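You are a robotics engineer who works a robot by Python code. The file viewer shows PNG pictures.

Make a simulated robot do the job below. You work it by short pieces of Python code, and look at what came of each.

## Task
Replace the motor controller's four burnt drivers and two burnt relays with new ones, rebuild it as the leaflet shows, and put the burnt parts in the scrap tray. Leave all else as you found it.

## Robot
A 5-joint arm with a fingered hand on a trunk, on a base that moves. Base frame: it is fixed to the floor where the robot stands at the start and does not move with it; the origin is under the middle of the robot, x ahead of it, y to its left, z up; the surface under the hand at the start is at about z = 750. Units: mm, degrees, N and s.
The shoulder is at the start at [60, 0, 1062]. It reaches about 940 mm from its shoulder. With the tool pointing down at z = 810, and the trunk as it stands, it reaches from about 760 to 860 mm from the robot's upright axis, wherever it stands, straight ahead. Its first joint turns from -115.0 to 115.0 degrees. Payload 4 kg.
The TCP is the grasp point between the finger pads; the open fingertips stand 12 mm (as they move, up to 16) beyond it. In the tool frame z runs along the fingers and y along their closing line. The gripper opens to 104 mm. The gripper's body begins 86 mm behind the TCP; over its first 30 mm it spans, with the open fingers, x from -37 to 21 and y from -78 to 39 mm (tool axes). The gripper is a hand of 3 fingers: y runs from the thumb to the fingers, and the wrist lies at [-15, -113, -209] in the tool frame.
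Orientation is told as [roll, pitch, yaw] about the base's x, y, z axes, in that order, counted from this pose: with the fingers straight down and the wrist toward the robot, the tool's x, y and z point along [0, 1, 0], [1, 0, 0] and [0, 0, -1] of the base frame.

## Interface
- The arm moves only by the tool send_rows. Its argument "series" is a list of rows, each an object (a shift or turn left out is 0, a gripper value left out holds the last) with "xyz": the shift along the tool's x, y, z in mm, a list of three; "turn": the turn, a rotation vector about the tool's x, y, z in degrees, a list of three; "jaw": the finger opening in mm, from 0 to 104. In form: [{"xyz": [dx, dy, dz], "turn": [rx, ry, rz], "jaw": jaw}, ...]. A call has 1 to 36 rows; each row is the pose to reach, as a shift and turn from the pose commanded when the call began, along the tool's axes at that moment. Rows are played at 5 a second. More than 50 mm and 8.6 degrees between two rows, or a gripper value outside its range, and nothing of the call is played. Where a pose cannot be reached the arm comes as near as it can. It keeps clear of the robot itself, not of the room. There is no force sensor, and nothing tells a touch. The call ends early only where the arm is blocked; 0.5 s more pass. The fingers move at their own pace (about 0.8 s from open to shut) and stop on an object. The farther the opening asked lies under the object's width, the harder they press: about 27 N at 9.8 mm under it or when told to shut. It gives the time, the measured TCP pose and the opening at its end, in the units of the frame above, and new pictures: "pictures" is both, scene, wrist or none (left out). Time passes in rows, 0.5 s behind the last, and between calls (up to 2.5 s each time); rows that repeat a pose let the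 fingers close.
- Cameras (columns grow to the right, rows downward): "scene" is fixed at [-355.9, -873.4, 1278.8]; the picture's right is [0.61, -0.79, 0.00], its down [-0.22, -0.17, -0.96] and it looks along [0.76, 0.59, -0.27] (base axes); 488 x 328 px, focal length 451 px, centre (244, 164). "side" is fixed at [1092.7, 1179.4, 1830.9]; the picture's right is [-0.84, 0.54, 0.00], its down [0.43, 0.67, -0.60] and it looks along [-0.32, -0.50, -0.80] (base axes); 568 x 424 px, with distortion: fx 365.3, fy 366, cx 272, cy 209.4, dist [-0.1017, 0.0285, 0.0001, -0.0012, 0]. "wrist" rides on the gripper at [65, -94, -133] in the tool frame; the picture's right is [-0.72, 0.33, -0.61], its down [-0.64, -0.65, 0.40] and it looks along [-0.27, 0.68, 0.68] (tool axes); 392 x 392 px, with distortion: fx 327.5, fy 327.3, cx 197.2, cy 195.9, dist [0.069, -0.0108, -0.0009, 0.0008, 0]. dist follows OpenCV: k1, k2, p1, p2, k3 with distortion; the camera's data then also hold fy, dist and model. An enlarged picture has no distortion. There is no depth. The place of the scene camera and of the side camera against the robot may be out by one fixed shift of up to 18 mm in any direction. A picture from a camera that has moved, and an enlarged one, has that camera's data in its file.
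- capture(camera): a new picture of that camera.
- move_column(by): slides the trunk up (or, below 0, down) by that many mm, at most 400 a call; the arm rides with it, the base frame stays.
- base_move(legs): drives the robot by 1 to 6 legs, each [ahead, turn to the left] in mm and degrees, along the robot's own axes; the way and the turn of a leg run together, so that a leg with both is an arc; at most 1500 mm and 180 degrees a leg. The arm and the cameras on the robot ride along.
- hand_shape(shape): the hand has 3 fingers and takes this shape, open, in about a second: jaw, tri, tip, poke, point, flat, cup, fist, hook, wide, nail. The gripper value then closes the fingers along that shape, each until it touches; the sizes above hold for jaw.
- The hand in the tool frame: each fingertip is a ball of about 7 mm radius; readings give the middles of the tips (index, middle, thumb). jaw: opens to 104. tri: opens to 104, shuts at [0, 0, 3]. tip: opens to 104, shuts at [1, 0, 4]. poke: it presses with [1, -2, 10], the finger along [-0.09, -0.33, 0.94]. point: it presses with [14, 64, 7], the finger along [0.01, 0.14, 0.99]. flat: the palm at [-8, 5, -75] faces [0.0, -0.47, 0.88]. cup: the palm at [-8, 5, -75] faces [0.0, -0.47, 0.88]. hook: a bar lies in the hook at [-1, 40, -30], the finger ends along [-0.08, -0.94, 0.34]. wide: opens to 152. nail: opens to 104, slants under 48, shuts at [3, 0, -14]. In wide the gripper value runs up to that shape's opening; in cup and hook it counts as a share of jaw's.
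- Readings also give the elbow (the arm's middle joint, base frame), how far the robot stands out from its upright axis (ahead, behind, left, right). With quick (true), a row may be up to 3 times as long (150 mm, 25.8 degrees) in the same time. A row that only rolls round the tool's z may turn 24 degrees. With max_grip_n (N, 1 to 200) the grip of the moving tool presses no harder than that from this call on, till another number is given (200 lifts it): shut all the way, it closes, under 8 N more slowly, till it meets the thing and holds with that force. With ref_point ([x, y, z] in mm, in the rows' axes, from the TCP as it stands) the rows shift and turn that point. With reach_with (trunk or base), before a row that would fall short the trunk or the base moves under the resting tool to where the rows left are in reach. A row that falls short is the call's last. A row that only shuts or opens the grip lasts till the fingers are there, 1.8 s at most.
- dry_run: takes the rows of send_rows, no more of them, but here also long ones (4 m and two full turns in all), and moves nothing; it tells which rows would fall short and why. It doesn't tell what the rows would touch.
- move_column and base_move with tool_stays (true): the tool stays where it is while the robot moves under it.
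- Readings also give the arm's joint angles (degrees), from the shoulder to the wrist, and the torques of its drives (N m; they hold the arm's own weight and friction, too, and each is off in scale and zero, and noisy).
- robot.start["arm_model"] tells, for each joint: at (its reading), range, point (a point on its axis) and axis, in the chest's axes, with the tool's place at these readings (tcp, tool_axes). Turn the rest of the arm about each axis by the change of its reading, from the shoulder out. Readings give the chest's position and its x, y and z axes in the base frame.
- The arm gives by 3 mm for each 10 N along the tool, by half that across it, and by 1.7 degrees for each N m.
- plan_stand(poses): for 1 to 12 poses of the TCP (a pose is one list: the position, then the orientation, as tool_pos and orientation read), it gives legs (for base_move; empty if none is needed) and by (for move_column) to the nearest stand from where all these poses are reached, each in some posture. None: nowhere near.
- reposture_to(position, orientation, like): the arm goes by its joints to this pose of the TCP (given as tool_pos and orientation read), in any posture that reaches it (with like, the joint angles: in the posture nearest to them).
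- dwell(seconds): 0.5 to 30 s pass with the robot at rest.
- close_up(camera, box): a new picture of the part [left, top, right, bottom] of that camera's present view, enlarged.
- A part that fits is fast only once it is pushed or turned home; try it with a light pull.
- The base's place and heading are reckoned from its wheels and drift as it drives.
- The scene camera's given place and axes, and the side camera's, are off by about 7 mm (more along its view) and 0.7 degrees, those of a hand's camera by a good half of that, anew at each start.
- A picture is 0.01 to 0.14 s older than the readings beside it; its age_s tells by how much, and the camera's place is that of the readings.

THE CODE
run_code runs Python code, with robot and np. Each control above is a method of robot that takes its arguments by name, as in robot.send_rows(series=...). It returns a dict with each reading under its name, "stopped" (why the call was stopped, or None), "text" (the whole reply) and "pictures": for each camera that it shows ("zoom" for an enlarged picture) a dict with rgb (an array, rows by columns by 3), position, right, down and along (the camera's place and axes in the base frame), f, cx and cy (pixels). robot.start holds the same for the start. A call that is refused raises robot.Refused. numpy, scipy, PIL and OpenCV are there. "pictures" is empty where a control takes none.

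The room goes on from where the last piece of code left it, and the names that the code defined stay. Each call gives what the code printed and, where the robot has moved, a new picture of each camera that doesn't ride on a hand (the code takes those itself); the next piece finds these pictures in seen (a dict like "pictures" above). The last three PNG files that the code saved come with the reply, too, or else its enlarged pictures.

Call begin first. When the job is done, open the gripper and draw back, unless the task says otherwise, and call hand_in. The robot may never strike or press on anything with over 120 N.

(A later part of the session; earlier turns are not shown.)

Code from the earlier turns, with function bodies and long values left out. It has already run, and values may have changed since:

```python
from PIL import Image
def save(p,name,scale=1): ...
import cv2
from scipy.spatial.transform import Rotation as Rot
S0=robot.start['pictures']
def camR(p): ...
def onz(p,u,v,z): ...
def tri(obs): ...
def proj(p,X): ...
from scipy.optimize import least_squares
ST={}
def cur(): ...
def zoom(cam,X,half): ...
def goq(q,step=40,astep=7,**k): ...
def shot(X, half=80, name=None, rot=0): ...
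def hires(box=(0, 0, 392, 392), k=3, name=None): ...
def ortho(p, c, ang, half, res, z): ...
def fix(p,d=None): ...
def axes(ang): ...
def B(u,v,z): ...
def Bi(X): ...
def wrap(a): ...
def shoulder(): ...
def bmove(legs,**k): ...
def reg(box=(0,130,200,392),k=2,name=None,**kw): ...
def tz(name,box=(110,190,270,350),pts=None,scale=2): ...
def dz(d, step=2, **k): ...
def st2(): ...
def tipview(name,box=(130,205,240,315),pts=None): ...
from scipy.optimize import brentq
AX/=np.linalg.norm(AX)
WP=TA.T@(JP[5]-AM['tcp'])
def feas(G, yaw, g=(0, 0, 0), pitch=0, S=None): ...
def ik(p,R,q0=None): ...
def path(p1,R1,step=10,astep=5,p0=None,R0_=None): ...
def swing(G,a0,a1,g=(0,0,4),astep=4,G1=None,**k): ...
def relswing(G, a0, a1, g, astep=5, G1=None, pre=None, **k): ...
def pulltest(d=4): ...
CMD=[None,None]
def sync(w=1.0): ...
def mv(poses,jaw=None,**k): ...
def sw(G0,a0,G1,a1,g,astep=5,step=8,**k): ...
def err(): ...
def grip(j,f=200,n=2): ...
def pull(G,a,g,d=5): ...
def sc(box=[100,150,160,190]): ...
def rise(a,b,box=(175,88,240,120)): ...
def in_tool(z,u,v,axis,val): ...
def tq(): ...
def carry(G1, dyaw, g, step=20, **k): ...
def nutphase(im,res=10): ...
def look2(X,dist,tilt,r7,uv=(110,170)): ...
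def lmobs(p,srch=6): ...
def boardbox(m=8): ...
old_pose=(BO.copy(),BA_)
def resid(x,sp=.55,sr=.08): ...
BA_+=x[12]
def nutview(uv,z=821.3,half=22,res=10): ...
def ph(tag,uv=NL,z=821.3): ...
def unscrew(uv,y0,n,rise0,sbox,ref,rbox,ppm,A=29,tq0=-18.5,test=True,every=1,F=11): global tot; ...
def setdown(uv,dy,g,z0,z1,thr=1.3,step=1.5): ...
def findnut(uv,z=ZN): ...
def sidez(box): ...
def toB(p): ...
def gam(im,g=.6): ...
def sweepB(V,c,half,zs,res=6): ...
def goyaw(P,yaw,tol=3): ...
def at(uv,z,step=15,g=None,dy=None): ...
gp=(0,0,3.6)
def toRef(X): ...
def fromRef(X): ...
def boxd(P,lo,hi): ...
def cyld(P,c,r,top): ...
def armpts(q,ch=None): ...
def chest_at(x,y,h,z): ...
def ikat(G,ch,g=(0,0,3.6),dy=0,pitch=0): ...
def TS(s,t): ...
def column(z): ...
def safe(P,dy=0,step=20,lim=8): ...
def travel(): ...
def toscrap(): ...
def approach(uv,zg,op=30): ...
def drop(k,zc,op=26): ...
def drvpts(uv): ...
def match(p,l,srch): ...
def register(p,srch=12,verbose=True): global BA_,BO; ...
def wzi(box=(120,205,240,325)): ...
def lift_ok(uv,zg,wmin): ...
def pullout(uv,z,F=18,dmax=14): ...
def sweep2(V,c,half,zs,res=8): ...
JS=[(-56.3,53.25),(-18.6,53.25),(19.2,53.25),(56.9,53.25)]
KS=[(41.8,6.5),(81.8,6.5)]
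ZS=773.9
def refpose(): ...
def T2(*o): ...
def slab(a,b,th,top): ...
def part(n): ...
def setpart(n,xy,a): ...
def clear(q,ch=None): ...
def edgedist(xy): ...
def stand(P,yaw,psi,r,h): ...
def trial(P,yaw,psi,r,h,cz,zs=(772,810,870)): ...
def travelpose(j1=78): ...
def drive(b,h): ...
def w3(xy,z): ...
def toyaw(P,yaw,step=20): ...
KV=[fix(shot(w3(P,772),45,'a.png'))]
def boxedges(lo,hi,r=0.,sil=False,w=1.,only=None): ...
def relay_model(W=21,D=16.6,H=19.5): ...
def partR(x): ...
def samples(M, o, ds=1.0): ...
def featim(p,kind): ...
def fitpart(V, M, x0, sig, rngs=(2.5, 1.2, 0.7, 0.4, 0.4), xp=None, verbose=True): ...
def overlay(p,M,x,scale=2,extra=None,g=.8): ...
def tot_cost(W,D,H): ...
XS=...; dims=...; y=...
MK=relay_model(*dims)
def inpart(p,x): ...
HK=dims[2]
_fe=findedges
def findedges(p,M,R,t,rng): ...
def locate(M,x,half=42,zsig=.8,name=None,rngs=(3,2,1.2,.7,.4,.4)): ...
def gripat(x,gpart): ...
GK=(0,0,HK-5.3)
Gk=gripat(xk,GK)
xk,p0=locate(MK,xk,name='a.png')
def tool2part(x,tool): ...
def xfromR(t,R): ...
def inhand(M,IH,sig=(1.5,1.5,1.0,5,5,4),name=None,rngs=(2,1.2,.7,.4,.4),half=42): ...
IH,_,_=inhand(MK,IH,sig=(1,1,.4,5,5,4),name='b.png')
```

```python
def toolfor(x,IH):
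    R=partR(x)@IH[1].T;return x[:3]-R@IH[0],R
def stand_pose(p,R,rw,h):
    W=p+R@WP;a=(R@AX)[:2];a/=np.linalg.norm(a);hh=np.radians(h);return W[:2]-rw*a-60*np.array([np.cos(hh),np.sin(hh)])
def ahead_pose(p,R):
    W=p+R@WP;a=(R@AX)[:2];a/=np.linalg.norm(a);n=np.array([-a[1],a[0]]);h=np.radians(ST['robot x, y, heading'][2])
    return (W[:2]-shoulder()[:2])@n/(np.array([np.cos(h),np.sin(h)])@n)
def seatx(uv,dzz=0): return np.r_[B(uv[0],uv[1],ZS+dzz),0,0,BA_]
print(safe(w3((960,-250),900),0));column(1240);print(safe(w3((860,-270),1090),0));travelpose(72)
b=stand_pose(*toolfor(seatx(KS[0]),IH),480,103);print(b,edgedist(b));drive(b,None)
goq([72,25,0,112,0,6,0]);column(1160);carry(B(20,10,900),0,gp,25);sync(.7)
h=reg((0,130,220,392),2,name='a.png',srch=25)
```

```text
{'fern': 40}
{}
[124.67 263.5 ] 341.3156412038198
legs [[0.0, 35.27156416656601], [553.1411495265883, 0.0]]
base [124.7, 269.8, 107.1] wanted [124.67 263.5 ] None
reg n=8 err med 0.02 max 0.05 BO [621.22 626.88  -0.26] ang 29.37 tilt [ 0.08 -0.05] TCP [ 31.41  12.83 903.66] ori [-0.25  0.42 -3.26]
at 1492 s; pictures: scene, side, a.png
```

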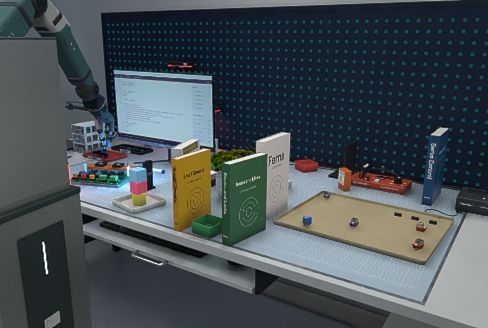

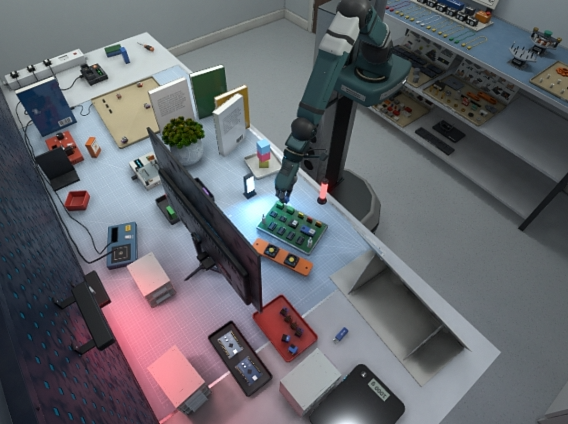

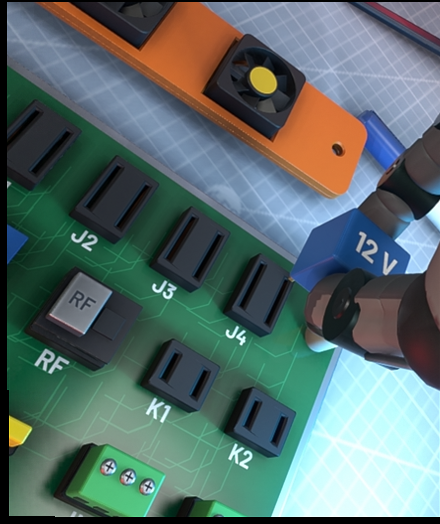

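```python
def project5(p,R,g):
    G=p+R@g;S=shoulder();yv=R[:,1]*[1,1,0];yv/=np.linalg.norm(yv)
    def mk(s): Q=Rot.from_rotvec(np.radians(s*.35)*np.array([0,0,1.])).as_matrix()@Rot.from_rotvec(np.radians(s)*yv*sg).as_matrix()@R;return G-Q@g,Q
    def c(s):
        a_,Q=mk(s);w=a_+Q@WP-S;a=Q@AX;return (w[0]*a[1]-w[1]*a[0])/np.hypot(w[0],w[1])
    sg=1;d1=abs(c(1)-c(0));sg=-1;d2=abs(c(1)-c(0));sg=1 if d1>d2 else -1
    s=brentq(c,-25,25);return (*mk(s),s)
def tipg(IH): return IH[0]+IH[1]@np.array([0,0,-6.])
def mvto(p,R,g,step=10,astep=4,**k):
    return mv([project5(a,b,g)[:2] for a,b in path(p,R,step,astep,CMD[0],CMD[1])],**k)
def trimbase(uv,IH,tol=4):
    for k in range(3):
        s=ahead_pose(*toolfor(seatx(uv),IH));print('ahead %.1f'%s)
        if abs(s)<tol:break
        bmove([[s,0]]);sync()
def slots(uv,L):
    return [np.array([B(uv[0]+s*6.9+a,uv[1]+b,ZS) for a,b in[(-2.2,-L),(2.2,-L),(2.2,L),(-2.2,L)]]) for s in(-1,1)]
def measure(M,uv,L,name=None,box=(10,190,190,392),sig=(.6,.6,.25,2,2,2),rngs=(1,.6,.4,.4)):
    global IH
    h=register(hires(box,2.4),4);P,R=h['tool']
    x=xfromR(P+R@IH[0],R@IH[1]);p=shot(x[:3]+[0,0,4],48);p['tool']=(P,R);p=fix(p);x=fitpart([p],M,x,sig,rngs=rngs,verbose=False);IH=tool2part(x,(P,R))
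    if name:Image.fromarray(overlay(p,M,x,extra=slots(uv,L),g=.6)).save(name)
    tip=Bi(x[:3]+partR(x)@[0,0,-6.]);e=np.r_[tip-[uv[0],uv[1],ZS],x[3],x[4],wrap(x[5]-BA_)]
    print('  blade tips rel. socket (u,v,z)',e[:3],'pitch,roll,yaw',e[3:],'| IH',IH[0],'tq',tq(),'w',ST['gripper_width']);return e,h
def correct(e,zt,gain=1.,rot=True,step=3):
    e1,e2=axes(BA_);d=-(e[0]*e1+e[1]*e2)*gain+np.array([0,0,zt-e[2]]);g=tipg(IH);G=CMD[0]+CMD[1]@g+d;R=CMD[1]
    if rot: R=partR([0,0,0,0,0,BA_])@partR([0,0,0,e[3]*gain,e[4]*gain,BA_+e[5]*gain]).T@R
    mvto(G-R@g,R,g,step)
uv=KS[0];trimbase(uv,IH)
mvto(*toolfor(seatx(uv,50),IH),tipg(IH),20);sync(.6);reg((0,150,220,392),2);trimbase(uv,IH,6)
mvto(*toolfor(seatx(uv,22),IH),tipg(IH),10);sync(.5)
e,h=measure(MK,uv,6.2,'a.png');correct(e,6);e,h=measure(MK,uv,6.2);correct(e,2.5);e,h=measure(MK,uv,6.2,'b.png')
```

```text
ahead -1.8
reg n=10 err med 0.03 max 0.23 BO [620.82 626.57   0.17] ang 29.37 tilt [0.05 0.02] TCP [ 40.43   5.22 841.73] ori [-3.05 -2.9  -0.47]
ahead -2.0
reg n=6 err med 0.05 max 0.08 BO [620.97 626.61  -1.17] ang 29.31 tilt [-0.04 -0.  ] TCP [ 40.86   3.92 813.17] ori [-3.13 -2.89 -0.51]
  blade tips rel. socket (u,v,z) [-0.74 -0.29 15.42] pitch,roll,yaw [ 1.25  0.13 -0.16] | IH [ 0.79  1.26 17.92] tq [-18.48  -4.26  -0.64] w 14.1
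reg n=6 err med 0.05 max 0.07 BO [621.72 626.83  -1.48] ang 29.24 tilt [-0.08 -0.02] TCP [ 41.47   4.61 804.08] ori [-3.28 -1.97 -0.23]
  blade tips rel. socket (u,v,z) [-0.18 -0.04  6.35] pitch,roll,yaw [0.3  0.11 0.11] | IH [ 0.86  1.21 17.86] tq [-18.52  -4.15  -0.62] w 14.1
reg n=6 err med 0.05 max 0.06 BO [621.76 626.93  -1.28] ang 29.41 tilt [-0.04 -0.08] TCP [ 42.08   5.14 800.08] ori [-3.38 -1.44 -0.21]
  blade tips rel. socket (u,v,z) [0.41 0.2  2.36] pitch,roll,yaw [-0.3   0.11  0.2 ] | IH [ 0.92  1.14 17.82] tq [-18.68  -4.31  -0.62] w 14.1
at 1497 s; pictures: scene, side, a.png, b.png
```

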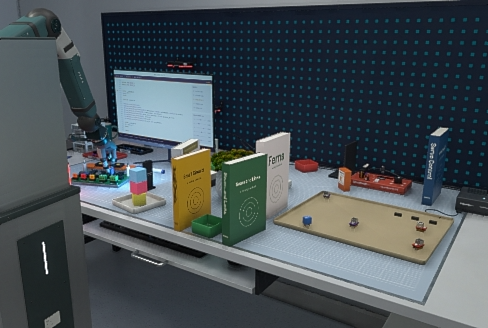

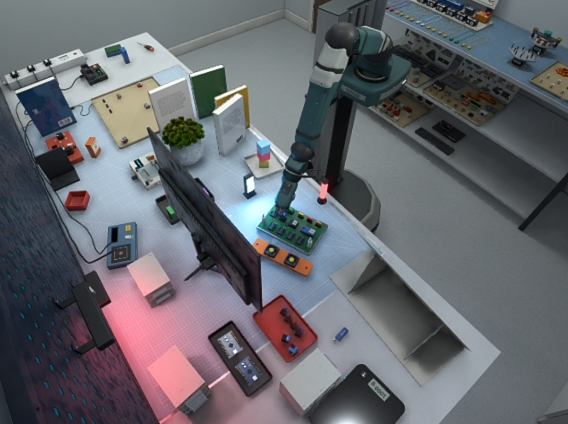

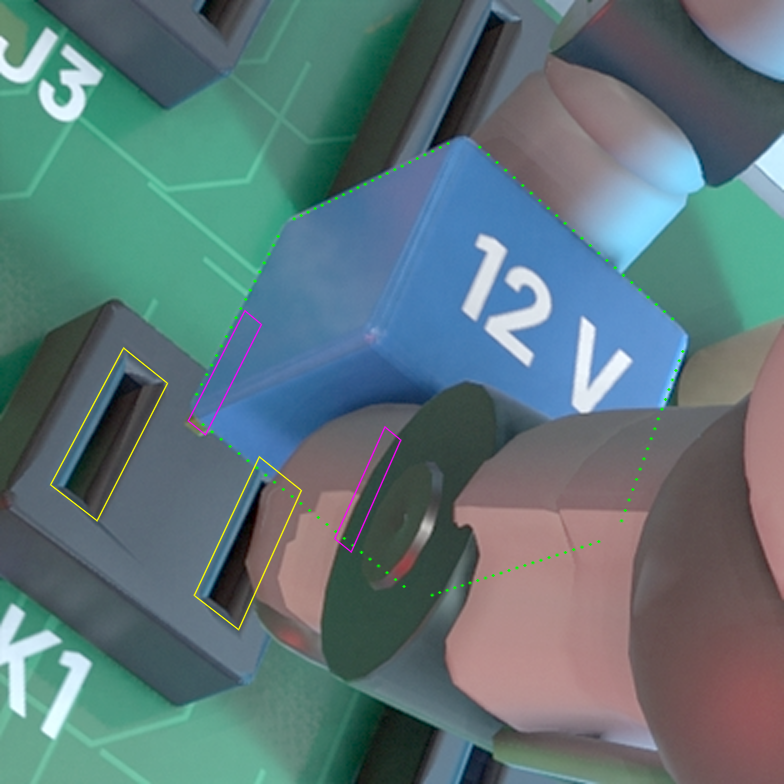

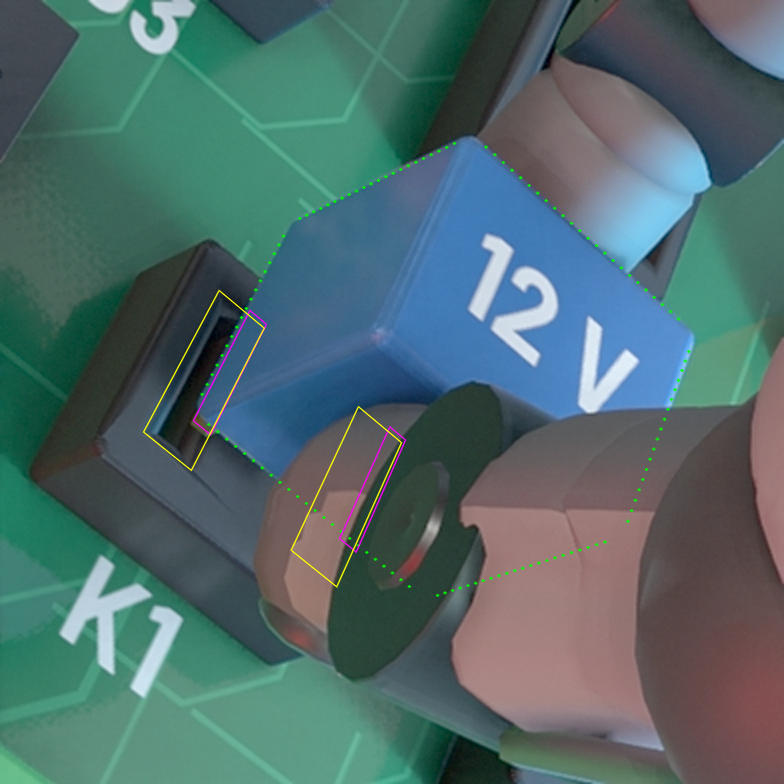

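```python
def down(d,step=1.):
    g=tipg(IH);p,R=CMD;mvto(p+[0,0,-d],R,g,step)
t0=tq();correct(e,-1.5,rot=False,step=1);e,h=measure(MK,uv,6.2,'a.png',sig=(.6,.6,.4,2,2,2));print(tq()-t0)
for k in range(3):
    down(2);e,h=measure(MK,uv,6.2,'b.png',sig=(.6,.6,.6,2,2,2));print(tq()-t0,err())
    if tq()[0]-t0[0]>7:break
Image.fromarray(sc([100,160,133,182])).resize((976,656)).save('c.png')
```

```text
reg n=5 err med 0.04 max 0.05 BO [622.39 626.79  -0.42] ang 29.38 tilt [-0.01 -0.08] TCP [ 41.58   4.37 797.02] ori [-3.34 -1.46 -0.18]
  blade tips rel. socket (u,v,z) [ 0.51 -0.34 -0.47] pitch,roll,yaw [-0.24 -1.38  0.4 ] | IH [ 0.45  1.37 17.64] tq [-17.6   -3.97  -0.3 ] w 14.2
[1.08 0.34 0.32]
reg n=5 err med 0.04 max 0.08 BO [623.21 627.99  -1.58] ang 29.36 tilt [-0.08  0.06] TCP [ 41.9    4.53 796.18] ori [-3.34 -1.61 -0.16]
  blade tips rel. socket (u,v,z) [ 0.59 -0.1  -0.98] pitch,roll,yaw [-0.31 -0.61  0.11] | IH [ 0.59  1.42 17.3 ] tq [-16.28  -3.25  -0.15] w 14.2
[2.4  1.06 0.47] [0.28 2.45 0.73]
reg n=5 err med 0.04 max 0.08 BO [621.67 627.73  -0.6 ] ang 29.38 tilt [-0.07  0.04] TCP [ 42.09   4.8  795.6 ] ori [-3.35 -1.63 -0.17]
  blade tips rel. socket (u,v,z) [ 0.61  0.1  -1.26] pitch,roll,yaw [-1.09 -0.2   0.07] | IH [ 0.71  1.43 17.  ] tq [-14.85  -2.75   0.03] w 14.2
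[3.83 1.56 0.65] [-0.05  1.25  3.13]
reg n=4 err med 0.03 max 0.06 BO [621.26 627.28  -0.17] ang 29.36 tilt [-0.01  0.04] TCP [ 42.17   5.24 793.77] ori [-3.29 -1.66 -0.16]
  blade tips rel. socket (u,v,z) [ 0.59  0.66 -2.82] pitch,roll,yaw [-0.57 -0.21  0.08] | IH [ 0.77  1.49 16.72] tq [-14.59  -2.67  -0.03] w 14.5
[4.09 1.64 0.59] [0.21 1.11 3.73]
at 1500 s; pictures: scene, side, a.png, b.png, c.png
```

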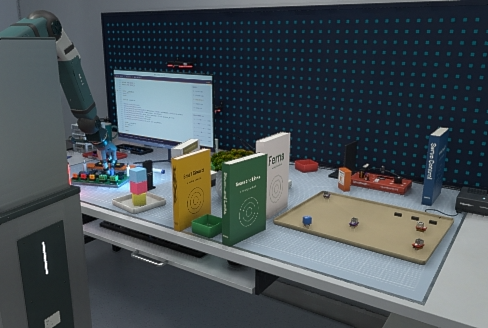

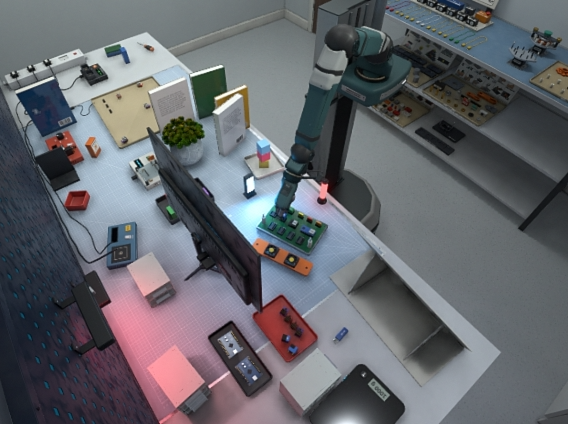

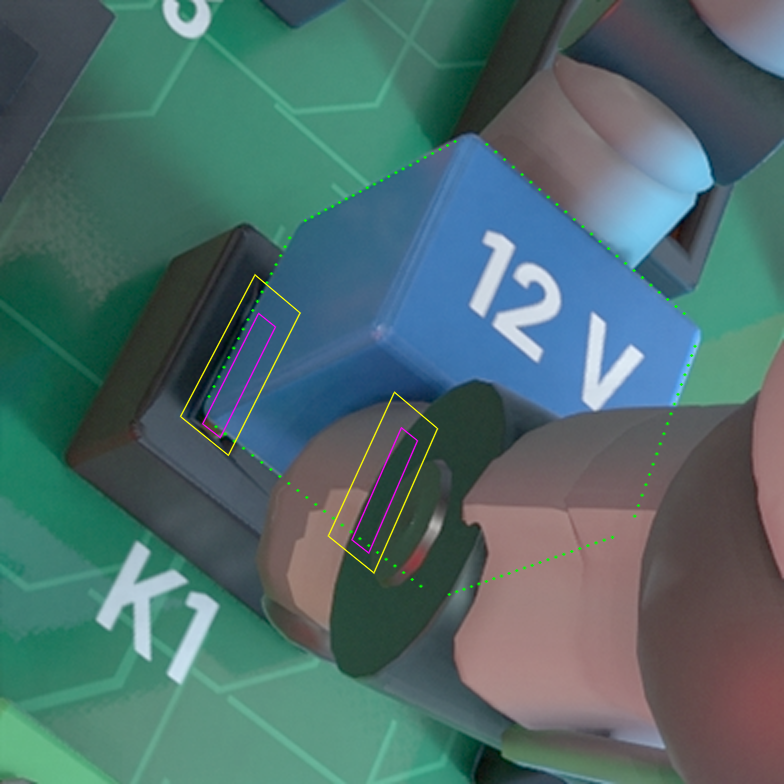

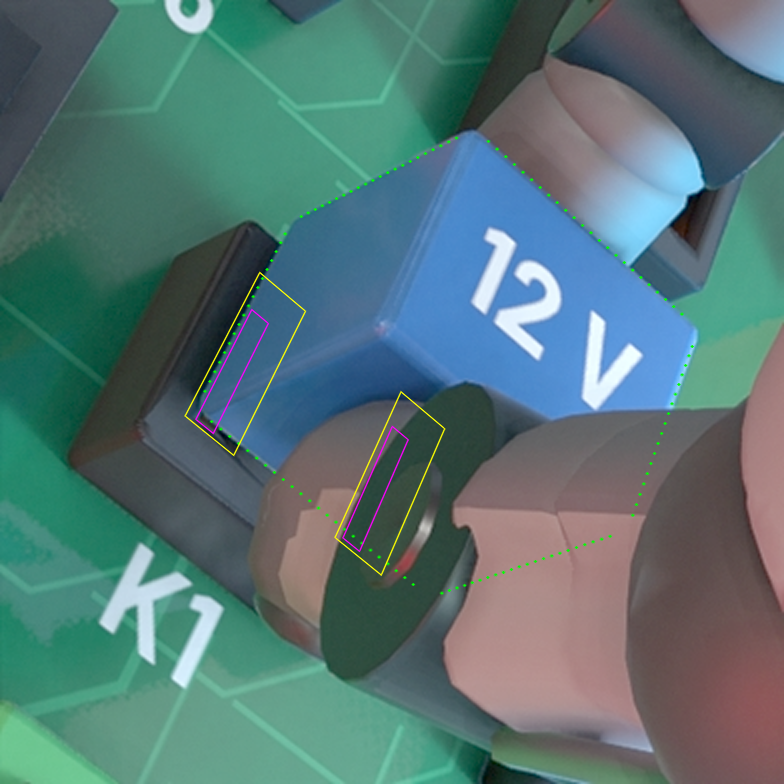

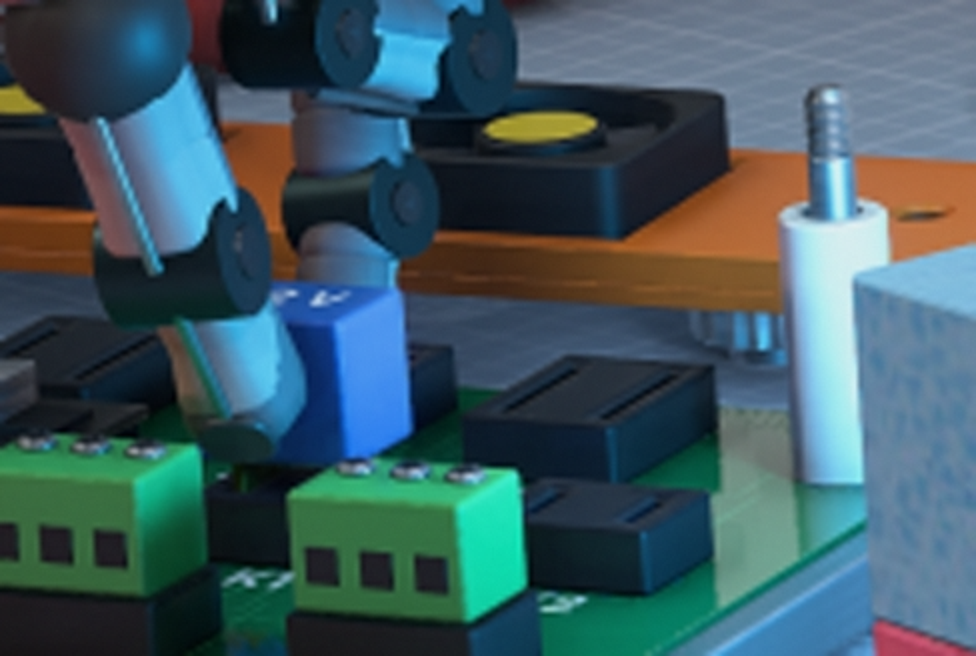

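```python
def sockmodel():
    bx=[((u-10.6,v-14.6,765),(u+10.6,v+14.6,ZS)) for u,v in JS]+[((u-11.5,v-9.3,765),(u+11.5,v+9.3,ZS)) for u,v in KS]
    bx+=[((u-12.4,-45.3,ZS),(u+12.4,-29.7,790.7)) for u in(36,79.3)]
    E=[]
    for b in bx:E+=boxedges(*b,r=.5,only=lambda a,c:a[2]>=0 and c[2]>=0)
    return dict(boxes=bx,edges=E,blades=[],feat='rgb',thr=1.5)
MS=sockmodel()
def fixedB(cam,box):
    p=robot.close_up(camera=cam,box=[float(b) for b in box])['pictures']['zoom'];p=dict(p)
    p['cx']-=.5;p['cy']-=.5
    o,R=FX[cam];M=R@camR(p);p.update(position=o,right=M[:,0],down=M[:,1],along=M[:,2]);return p
e1r,e2r=axes(25.9);Mr=np.array([e1r,e2r,[0,0,1]]);FX={c:(Mr@(S0[c]['position']-old_pose[0]),Mr) for c in('scene','side')}
ps=fixedB('scene',[88,160,139,194]);pd_=fixedB('side',[255,200,315,245])
X0=np.array([0,0,0,0,0,90.])
pts=np.array([[93,53.5,817.4],[-93.4,53.3,817.4],[79.3,-35.3,790.7],[36,-35.3,790.7]])
print(proj(ps,pts)*2,proj(pd_,pts)*2)
save(ps,'a.png',2);save(pd_,'b.png',2)
```

```text
[[788.46 -30.21]
 [-35.62 -76.74]
 [534.11 210.93]
 [332.68 198.22]] [[ 96.49 251.54]
 [994.51 698.55]
 [407.93  45.91]
 [602.5  139.26]]
at 1500 s; pictures: a.png, b.png
```

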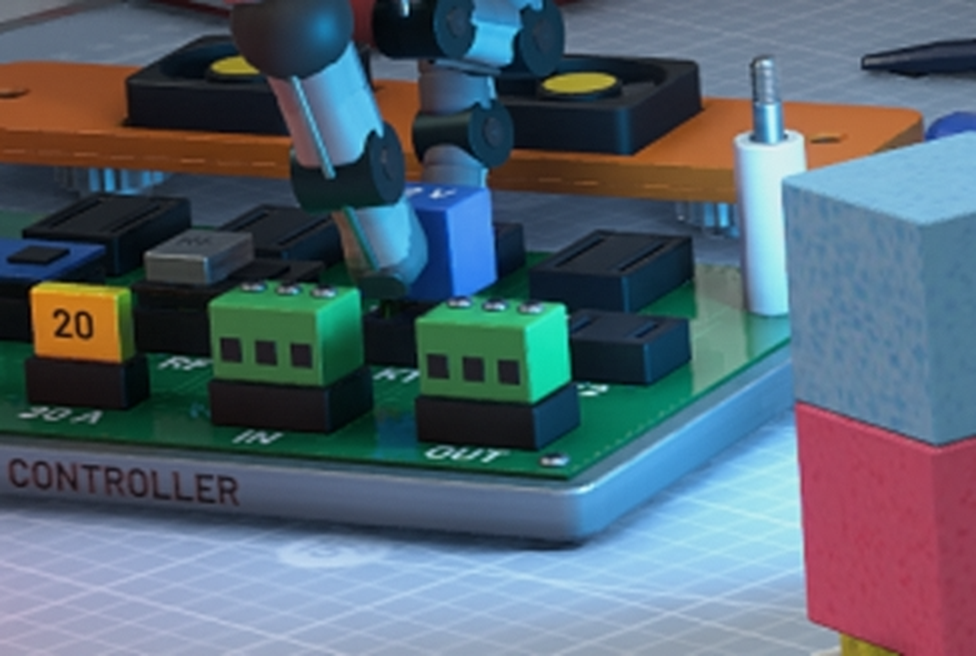

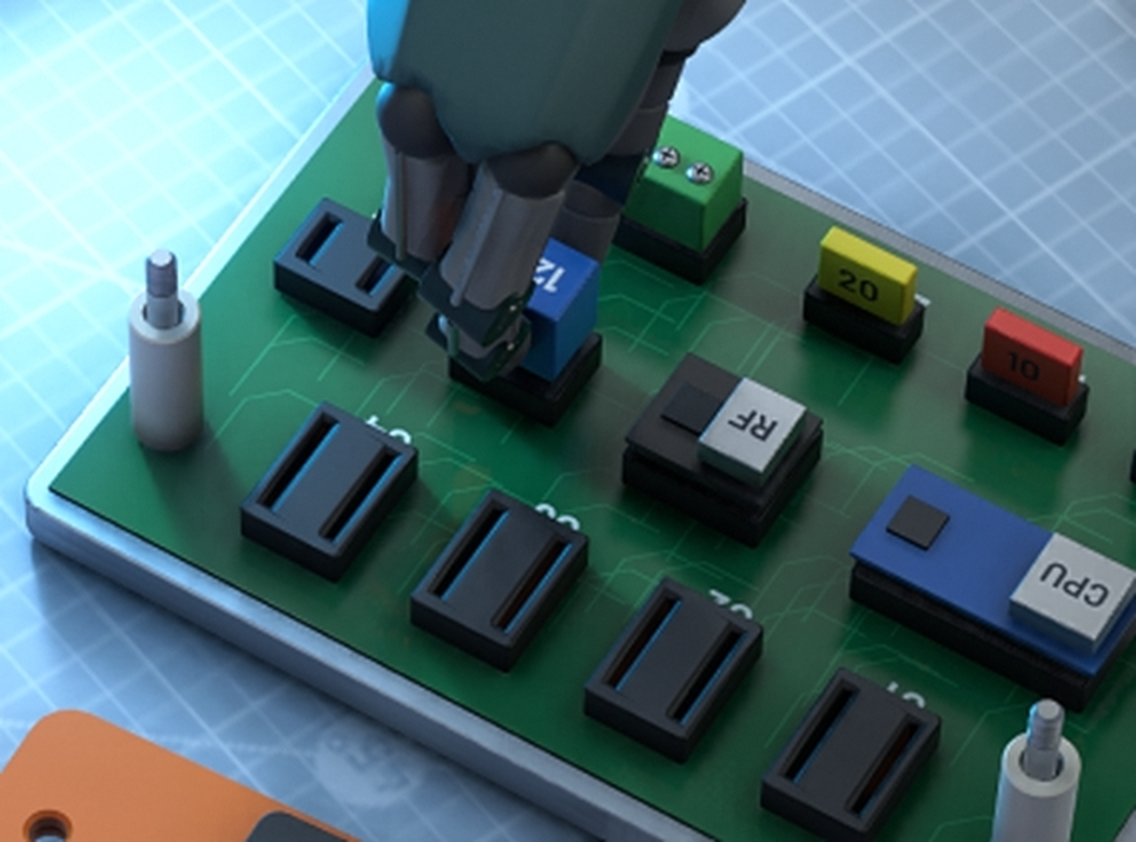

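```python
import inspect
print(tq(), err(), ST['gripper_width'], cur()[0], Bi(cur()[0]))
e,h=measure(MK,KS[0],6.2,'k1a.png')
a=sc([88,160,139,194]);Image.fromarray(cv2.resize(gam(a,.7),None,fx=2,fy=2,interpolation=cv2.INTER_CUBIC)).save('k1b.png')
a=sidez([255,200,315,245]);Image.fromarray(cv2.resize(gam(a,.7),None,fx=2,fy=2,interpolation=cv2.INTER_CUBIC)).save('k1c.png')
```

```text
[-14.59  -2.67  -0.03] [0.21 1.11 3.73] 14.5 [646.5 593.1 793.6] [ 42.17   5.24 793.77]
reg n=4 err med 0.03 max 0.05 BO [621.26 627.28  -0.17] ang 29.36 tilt [-0.01  0.03] TCP [ 42.17   5.24 793.77] ori [-3.29 -1.67 -0.16]
  blade tips rel. socket (u,v,z) [ 0.58  0.61 -2.76] pitch,roll,yaw [-0.55 -0.27  0.06] | IH [ 0.78  1.45 16.66] tq [-14.59  -2.67  -0.03] w 14.5
at 1500 s; pictures: k1a.png, k1b.png, k1c.png
```

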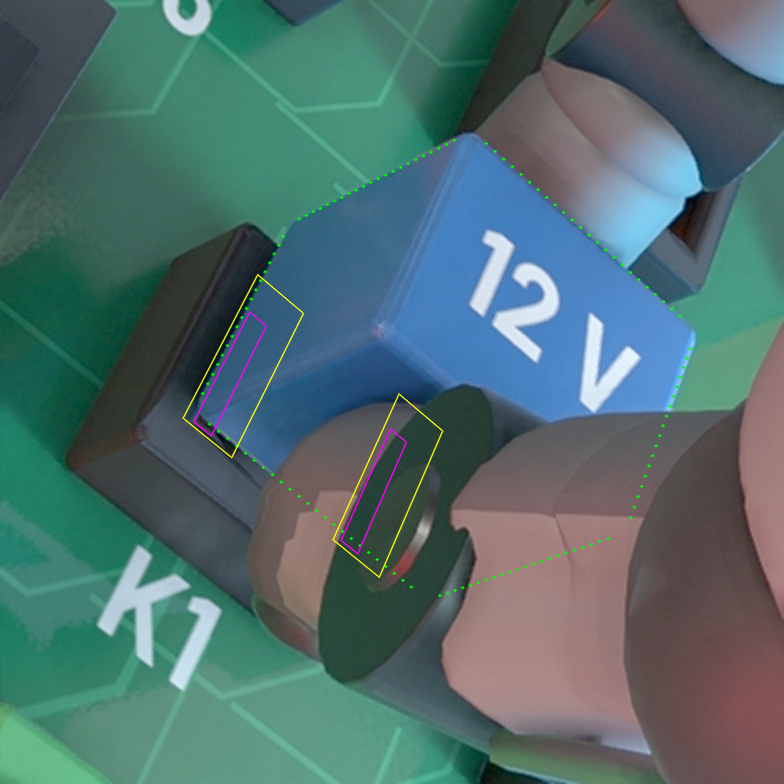

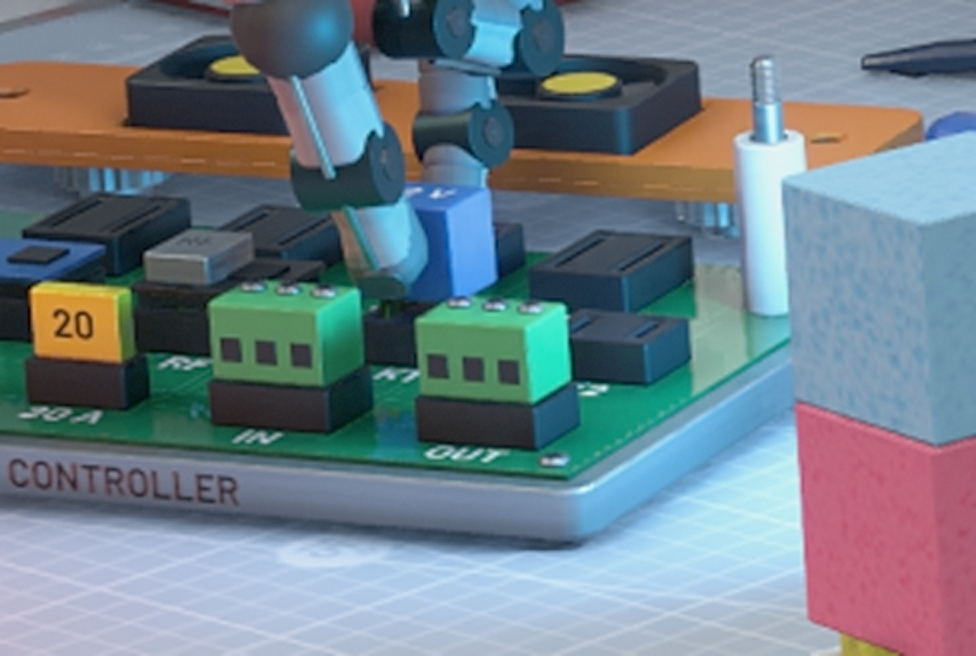

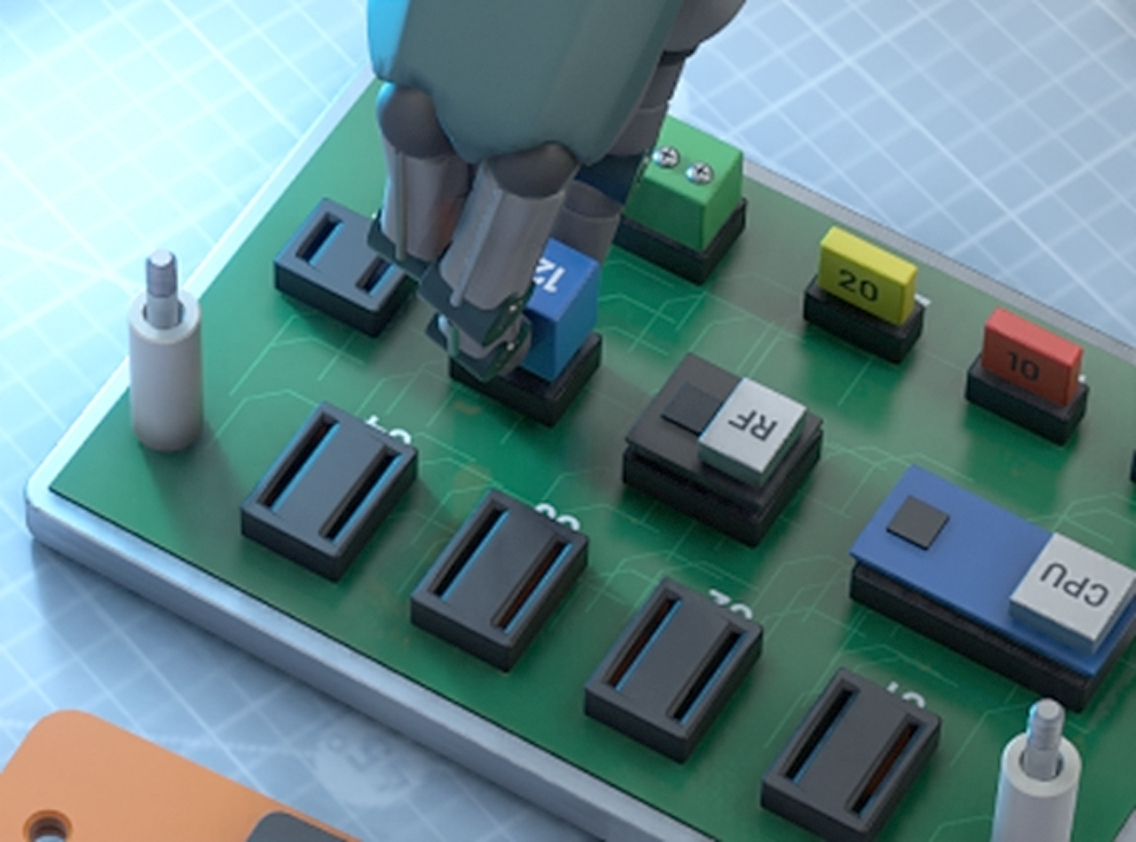

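```python
print(FX.keys(), {k:(v[0],np.degrees(Rot.from_matrix(v[1]).as_rotvec())) for k,v in FX.items()})
print(MS.keys(), len(MS['edges']) if 'edges' in MS else None)
print({k:(v if k!='edges' else len(v)) for k,v in MS.items()})
print({k:(v if k!='edges' else len(v)) for k,v in MK.items()})
```

```text
dict_keys(['scene', 'side']) {'scene': (array([  885.1 , -1535.08,  1278.8 ]), array([ 0. ,  0. , 64.1])), 'side': (array([-328.76,  664.69, 1830.9 ]), array([ 0. ,  0. , 64.1]))}
dict_keys(['boxes', 'edges', 'blades', 'feat', 'thr']) 64
{'boxes': [((-66.89999999999999, 38.65, 765), (-45.699999999999996, 67.85, 773.9)), ((-29.200000000000003, 38.65, 765), (-8.000000000000002, 67.85, 773.9)), ((8.6, 38.65, 765), (29.799999999999997, 67.85, 773.9)), ((46.3, 38.65, 765), (67.5, 67.85, 773.9)), ((30.299999999999997, -2.8000000000000007, 765), (53.3, 15.8, 773.9)), ((70.3, -2.8000000000000007, 765), (93.3, 15.8, 773.9)), ((23.6, -45.3, 773.9), (48.4, -29.7, 790.7)), ((66.89999999999999, -45.3, 773.9), (91.7, -29.7, 790.7))], 'edges': 64, 'blades': [], 'feat': 'rgb', 'thr': 1.5}
{'boxes': [((np.float64(-10.864064406464495), np.float64(-8.36564641156922), 0), (np.float64(10.864064406464495), np.float64(8.36564641156922), np.float64(20.170792846220465)))], 'edges': 12, 'blades': [((-7.7, -4.8, -6), (-6.1000000000000005, 4.8, 0)), ((6.1000000000000005, -4.8, -6), (7.7, 4.8, 0))], 'feat': 'rgb', 'thr': 2, 'tm': [(array([-4.6 ,  0.  , 20.17]), (2.6, 4), array([[48.33, 47.33, 47.  , ..., 49.33, 48.67, 48.67],
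       [48.  , 47.33, 47.67, ..., 49.  , 48.33, 48.67],
       [48.  , 48.  , 48.  , ..., 48.67, 48.33, 48.67],
       ...,
       [50.33, 50.67, 51.  , ..., 49.67, 49.67, 49.33],
       [51.  , 50.67, 51.  , ..., 49.67, 49.67, 50.  ],
       [50.33, 51.  , 50.67, ..., 49.67, 50.  , 49.67]], shape=(80, 52), dtype=float32)), (array([-0.9 ,  0.  , 20.17]), (2.6, 4), array([[48.67, 49.33, 49.  , ..., 47.67, 48.33, 49.  ],
       [48.33, 49.33, 49.  , ..., 48.33, 49.33, 49.33],
       [49.33, 49.67, 49.33, ..., 48.  , 49.  , 49.  ],
       ...,
       [50.33, 50.  , 50.33, ..., 48.33, 48.67, 48.33],
       [50.33, 50.  , 50.33, ..., 48.67, 48.33, 48.33],
       [50.33, 50.  , 50.33, ..., 48.67, 48.33, 48.33]], shape=(80, 52), dtype=float32)), (array([ 4.6 ,  0.  , 20.17]), (3.2, 4), array([[47.67, 48.33, 49.  , ..., 47.33, 47.67, 48.  ],
       [48.33, 49.33, 49.33, ..., 47.33, 47.67, 47.67],
       [48.  , 49.  , 49.  , ..., 47.33, 47.67, 47.67],
       ...,
       [48.33, 48.67, 48.33, ..., 48.33, 47.67, 46.67],
       [48.67, 48.33, 48.33, ..., 48.67, 48.  , 47.67],
       [48.67, 48.33, 48.33, ..., 48.67, 48.  , 48.  ]], shape=(80, 64), dtype=float32))]}
at 1500 s; pictures: none, as the robot has not moved
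```

```python
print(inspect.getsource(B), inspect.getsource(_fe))
SCB=[88,160,139,194];SDB=[255,200,315,245]
ps=fixedB('scene',SCB);pd_=fixedB('side',SDB)
xb=np.r_[B(0,0,0),0,0,BA_]
pts={'scene':([B(93,53.5,817.4),B(79.3,-37.5,791.5),B(36,-37.5,791.5)],np.array([[763,58],[498,305],[289,289]])/2),
     'side':([B(93,53.5,817.4),B(-93.4,53.3,817.4),B(36,-37.5,791.5)],np.array([[161,258],[1046,708],[666,157]])/2)}
def campert(p,d):
    q=dict(p);R=Rot.from_rotvec(np.radians(d[:3])).as_matrix();M=R@camR(p)
    c=B(40,10,780);o=c+R@(p['position']-c)+d[3:6]
    q.update(position=o,right=M[:,0],down=M[:,1],along=M[:,2]);return q
CAL={}
for cam,p in(('scene',ps),('side',pd_)):
    X,U=pts[cam]
    s=least_squares(lambda d:np.r_[(proj(campert(p,d),X)-U).ravel()/1.0,d[:3]/1.5,d[3:]/30],np.zeros(6));d=s.x
    print(cam,d,s.fun[:6])
    for rg in(1.2,.8,.5,.4):
        q=campert(p,d);P,Uu,N,w,ppm=findedges(q,MS,partR(xb),xb[:3],rg);Pw=P@partR(xb).T+xb[:3]
        def res(d):
            q=campert(p,d);e=((proj(q,Pw)-Uu)*N).sum(1)/ppm*w/(.06+.12*rg)
            return np.r_[e/(1+e**2)**.25,(proj(q,X)-U).ravel()/1.5,d[:3]/1.,d[3:]/30]
        s=least_squares(res,d);d=s.x
    print('  ',d,len(P),(abs(s.fun[:len(P)])<1).sum(),s.fun[len(P):len(P)+6])
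    CAL[cam]=d;q=campert(p,d)
    im=overlay(q,MS,xb,g=.6);Image.fromarray(im).save('cal_%s.png'%cam)
```

```text
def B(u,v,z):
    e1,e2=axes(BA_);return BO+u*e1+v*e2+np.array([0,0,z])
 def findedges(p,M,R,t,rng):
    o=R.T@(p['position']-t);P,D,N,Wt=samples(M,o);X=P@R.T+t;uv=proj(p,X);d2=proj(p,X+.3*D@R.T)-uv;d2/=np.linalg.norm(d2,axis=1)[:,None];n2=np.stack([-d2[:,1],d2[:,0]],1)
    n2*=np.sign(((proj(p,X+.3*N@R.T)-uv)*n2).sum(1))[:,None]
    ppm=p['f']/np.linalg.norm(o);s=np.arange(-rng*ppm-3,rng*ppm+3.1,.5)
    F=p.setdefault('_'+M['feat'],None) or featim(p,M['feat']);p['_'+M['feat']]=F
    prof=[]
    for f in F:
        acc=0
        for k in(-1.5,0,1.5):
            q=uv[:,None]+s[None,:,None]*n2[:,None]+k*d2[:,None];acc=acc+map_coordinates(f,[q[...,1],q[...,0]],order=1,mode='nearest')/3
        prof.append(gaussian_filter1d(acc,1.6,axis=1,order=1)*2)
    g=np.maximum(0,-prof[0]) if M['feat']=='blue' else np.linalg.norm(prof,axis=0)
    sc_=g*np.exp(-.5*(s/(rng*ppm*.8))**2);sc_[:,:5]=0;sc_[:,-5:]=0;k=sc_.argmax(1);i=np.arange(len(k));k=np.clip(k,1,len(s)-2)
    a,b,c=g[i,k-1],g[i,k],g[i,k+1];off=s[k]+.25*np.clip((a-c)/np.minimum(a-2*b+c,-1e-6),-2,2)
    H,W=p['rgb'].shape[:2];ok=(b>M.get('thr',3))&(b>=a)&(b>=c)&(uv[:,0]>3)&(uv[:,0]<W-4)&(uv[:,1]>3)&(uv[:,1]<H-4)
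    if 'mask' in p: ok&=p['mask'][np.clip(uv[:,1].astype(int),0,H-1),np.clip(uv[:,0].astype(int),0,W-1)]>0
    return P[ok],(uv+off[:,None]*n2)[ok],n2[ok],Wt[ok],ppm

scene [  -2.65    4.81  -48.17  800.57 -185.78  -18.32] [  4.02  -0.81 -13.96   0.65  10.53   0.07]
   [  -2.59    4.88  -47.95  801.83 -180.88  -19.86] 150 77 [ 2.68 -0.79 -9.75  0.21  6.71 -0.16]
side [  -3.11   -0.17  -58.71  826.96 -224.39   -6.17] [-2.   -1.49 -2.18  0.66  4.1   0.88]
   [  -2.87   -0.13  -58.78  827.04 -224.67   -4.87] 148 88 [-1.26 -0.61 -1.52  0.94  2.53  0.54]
at 1500 s; pictures: cal_scene.png, cal_side.png
```

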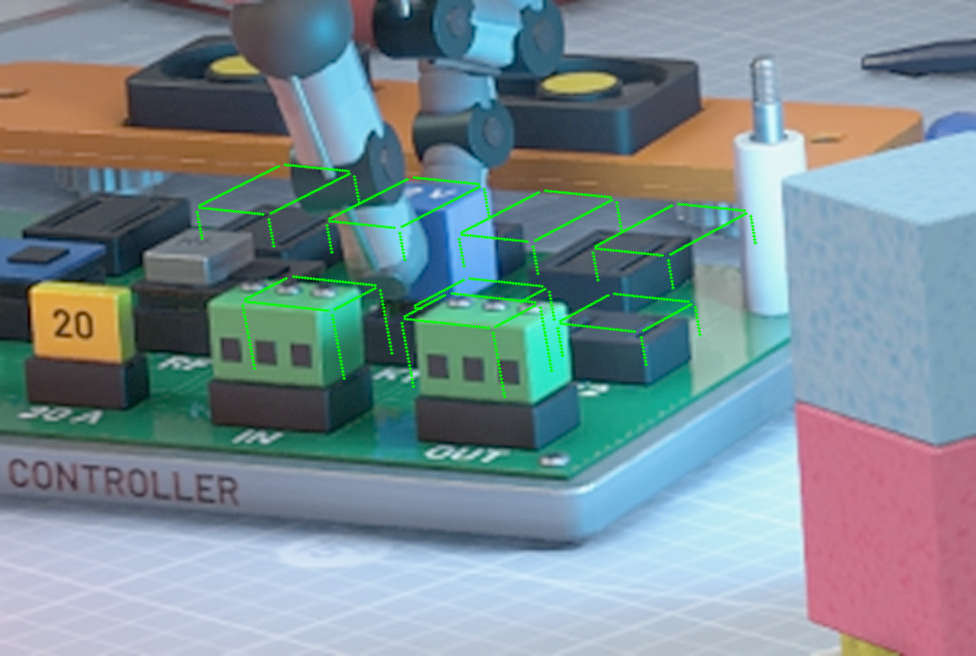

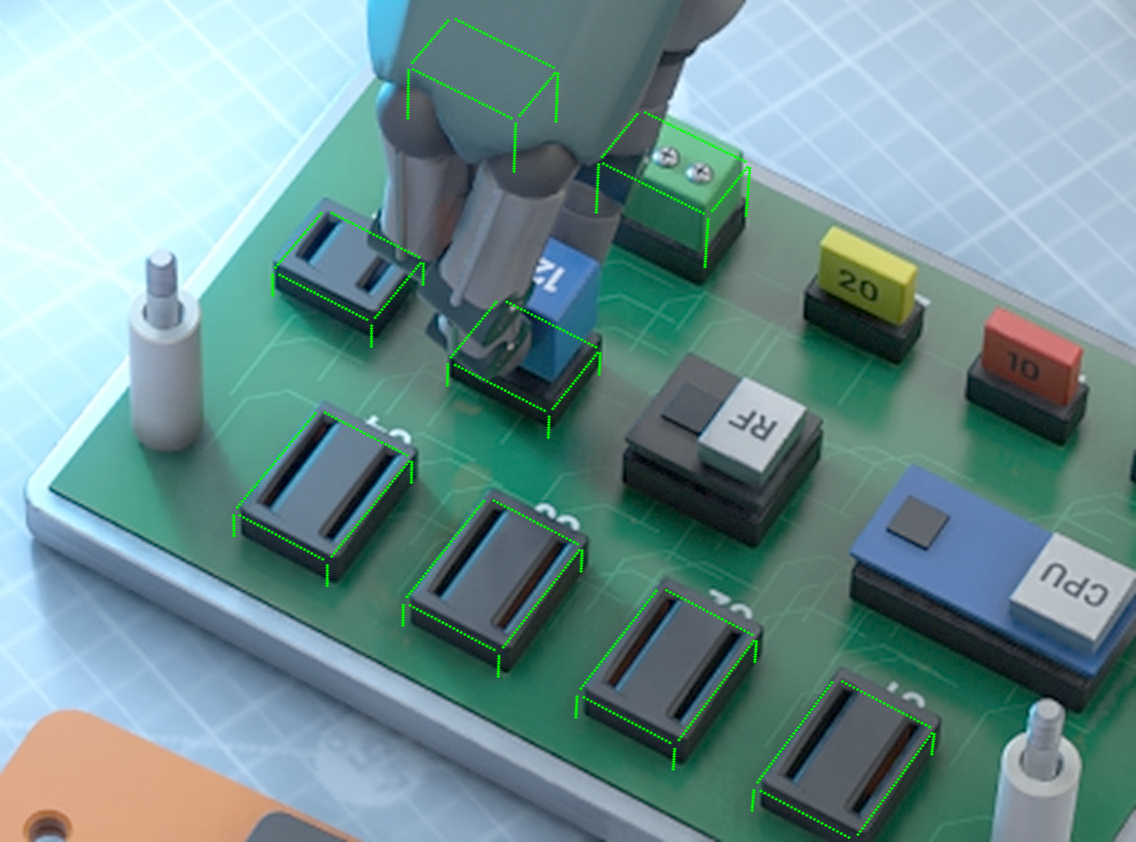

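```python
xb=np.r_[0,0,0,0,0,90.]
pts={'scene':(np.array([(93,53.5,817.4),(79.3,-37.5,791.5),(36,-37.5,791.5)]),np.array([[763,58],[498,305],[289,289]])/2),
     'side':(np.array([(93,53.5,817.4),(-93.4,53.3,817.4),(36,-37.5,791.5)]),np.array([[161,258],[1046,708],[666,157]])/2)}
def campert(p,d):
    q=dict(p);R=Rot.from_rotvec(np.radians(d[:3])).as_matrix();M=R@camR(p)
    c=np.array([40,10,780.]);o=c+R@(p['position']-c)+d[3:6]
    q.update(position=o,right=M[:,0],down=M[:,1],along=M[:,2]);return q
CAL={}
for cam,p in(('scene',ps),('side',pd_)):
    X,U=pts[cam]
    s=least_squares(lambda d:np.r_[(proj(campert(p,d),X)-U).ravel()/1.0,d[:3]/1.5,d[3:]/30],np.zeros(6));d=s.x
    print(cam,d,s.fun[:6])
    for rg in(1.5,1.2,.8,.5,.4):
        q=campert(p,d);P,Uu,N,w,ppm=findedges(q,MS,partR(xb),xb[:3],rg);Pw=P@partR(xb).T+xb[:3]
        def res(d):
            q=campert(p,d);e=((proj(q,Pw)-Uu)*N).sum(1)/ppm*w/(.06+.12*rg)
            return np.r_[e/(1+e**2)**.25,(proj(q,X)-U).ravel()/1.5,d[:3]/1.,d[3:]/30]
        s=least_squares(res,d);d=s.x
    print('  ',d,len(P),(abs(s.fun[:len(P)])<1).sum(),s.fun[len(P):len(P)+6])
    CAL[cam]=d;q=campert(p,d)
    im=overlay(q,MS,xb,g=.6);Image.fromarray(im).save('cal_%s.png'%cam)
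```

```text
scene [  0.28  -0.74  -0.42 -11.4   38.15   7.06] [-0.09 -0.02 -0.49 -0.06  0.57  0.07]
   [ 0.18 -0.68 -0.02 -6.75 28.9   9.98] 288 201 [-0.46  0.24 -1.06 -0.12  0.33 -0.08]
side [-2.24 -0.28  0.78  6.81 10.29 12.65] [ 0.03  0.2  -0.03  0.08  0.   -0.3 ]
   [-2.66 -0.02  0.87  7.57  9.65 11.68] 173 80 [ 0.87 -0.34  0.87  0.98  0.71  0.6 ]
at 1500 s; pictures: cal_scene.png, cal_side.png
```

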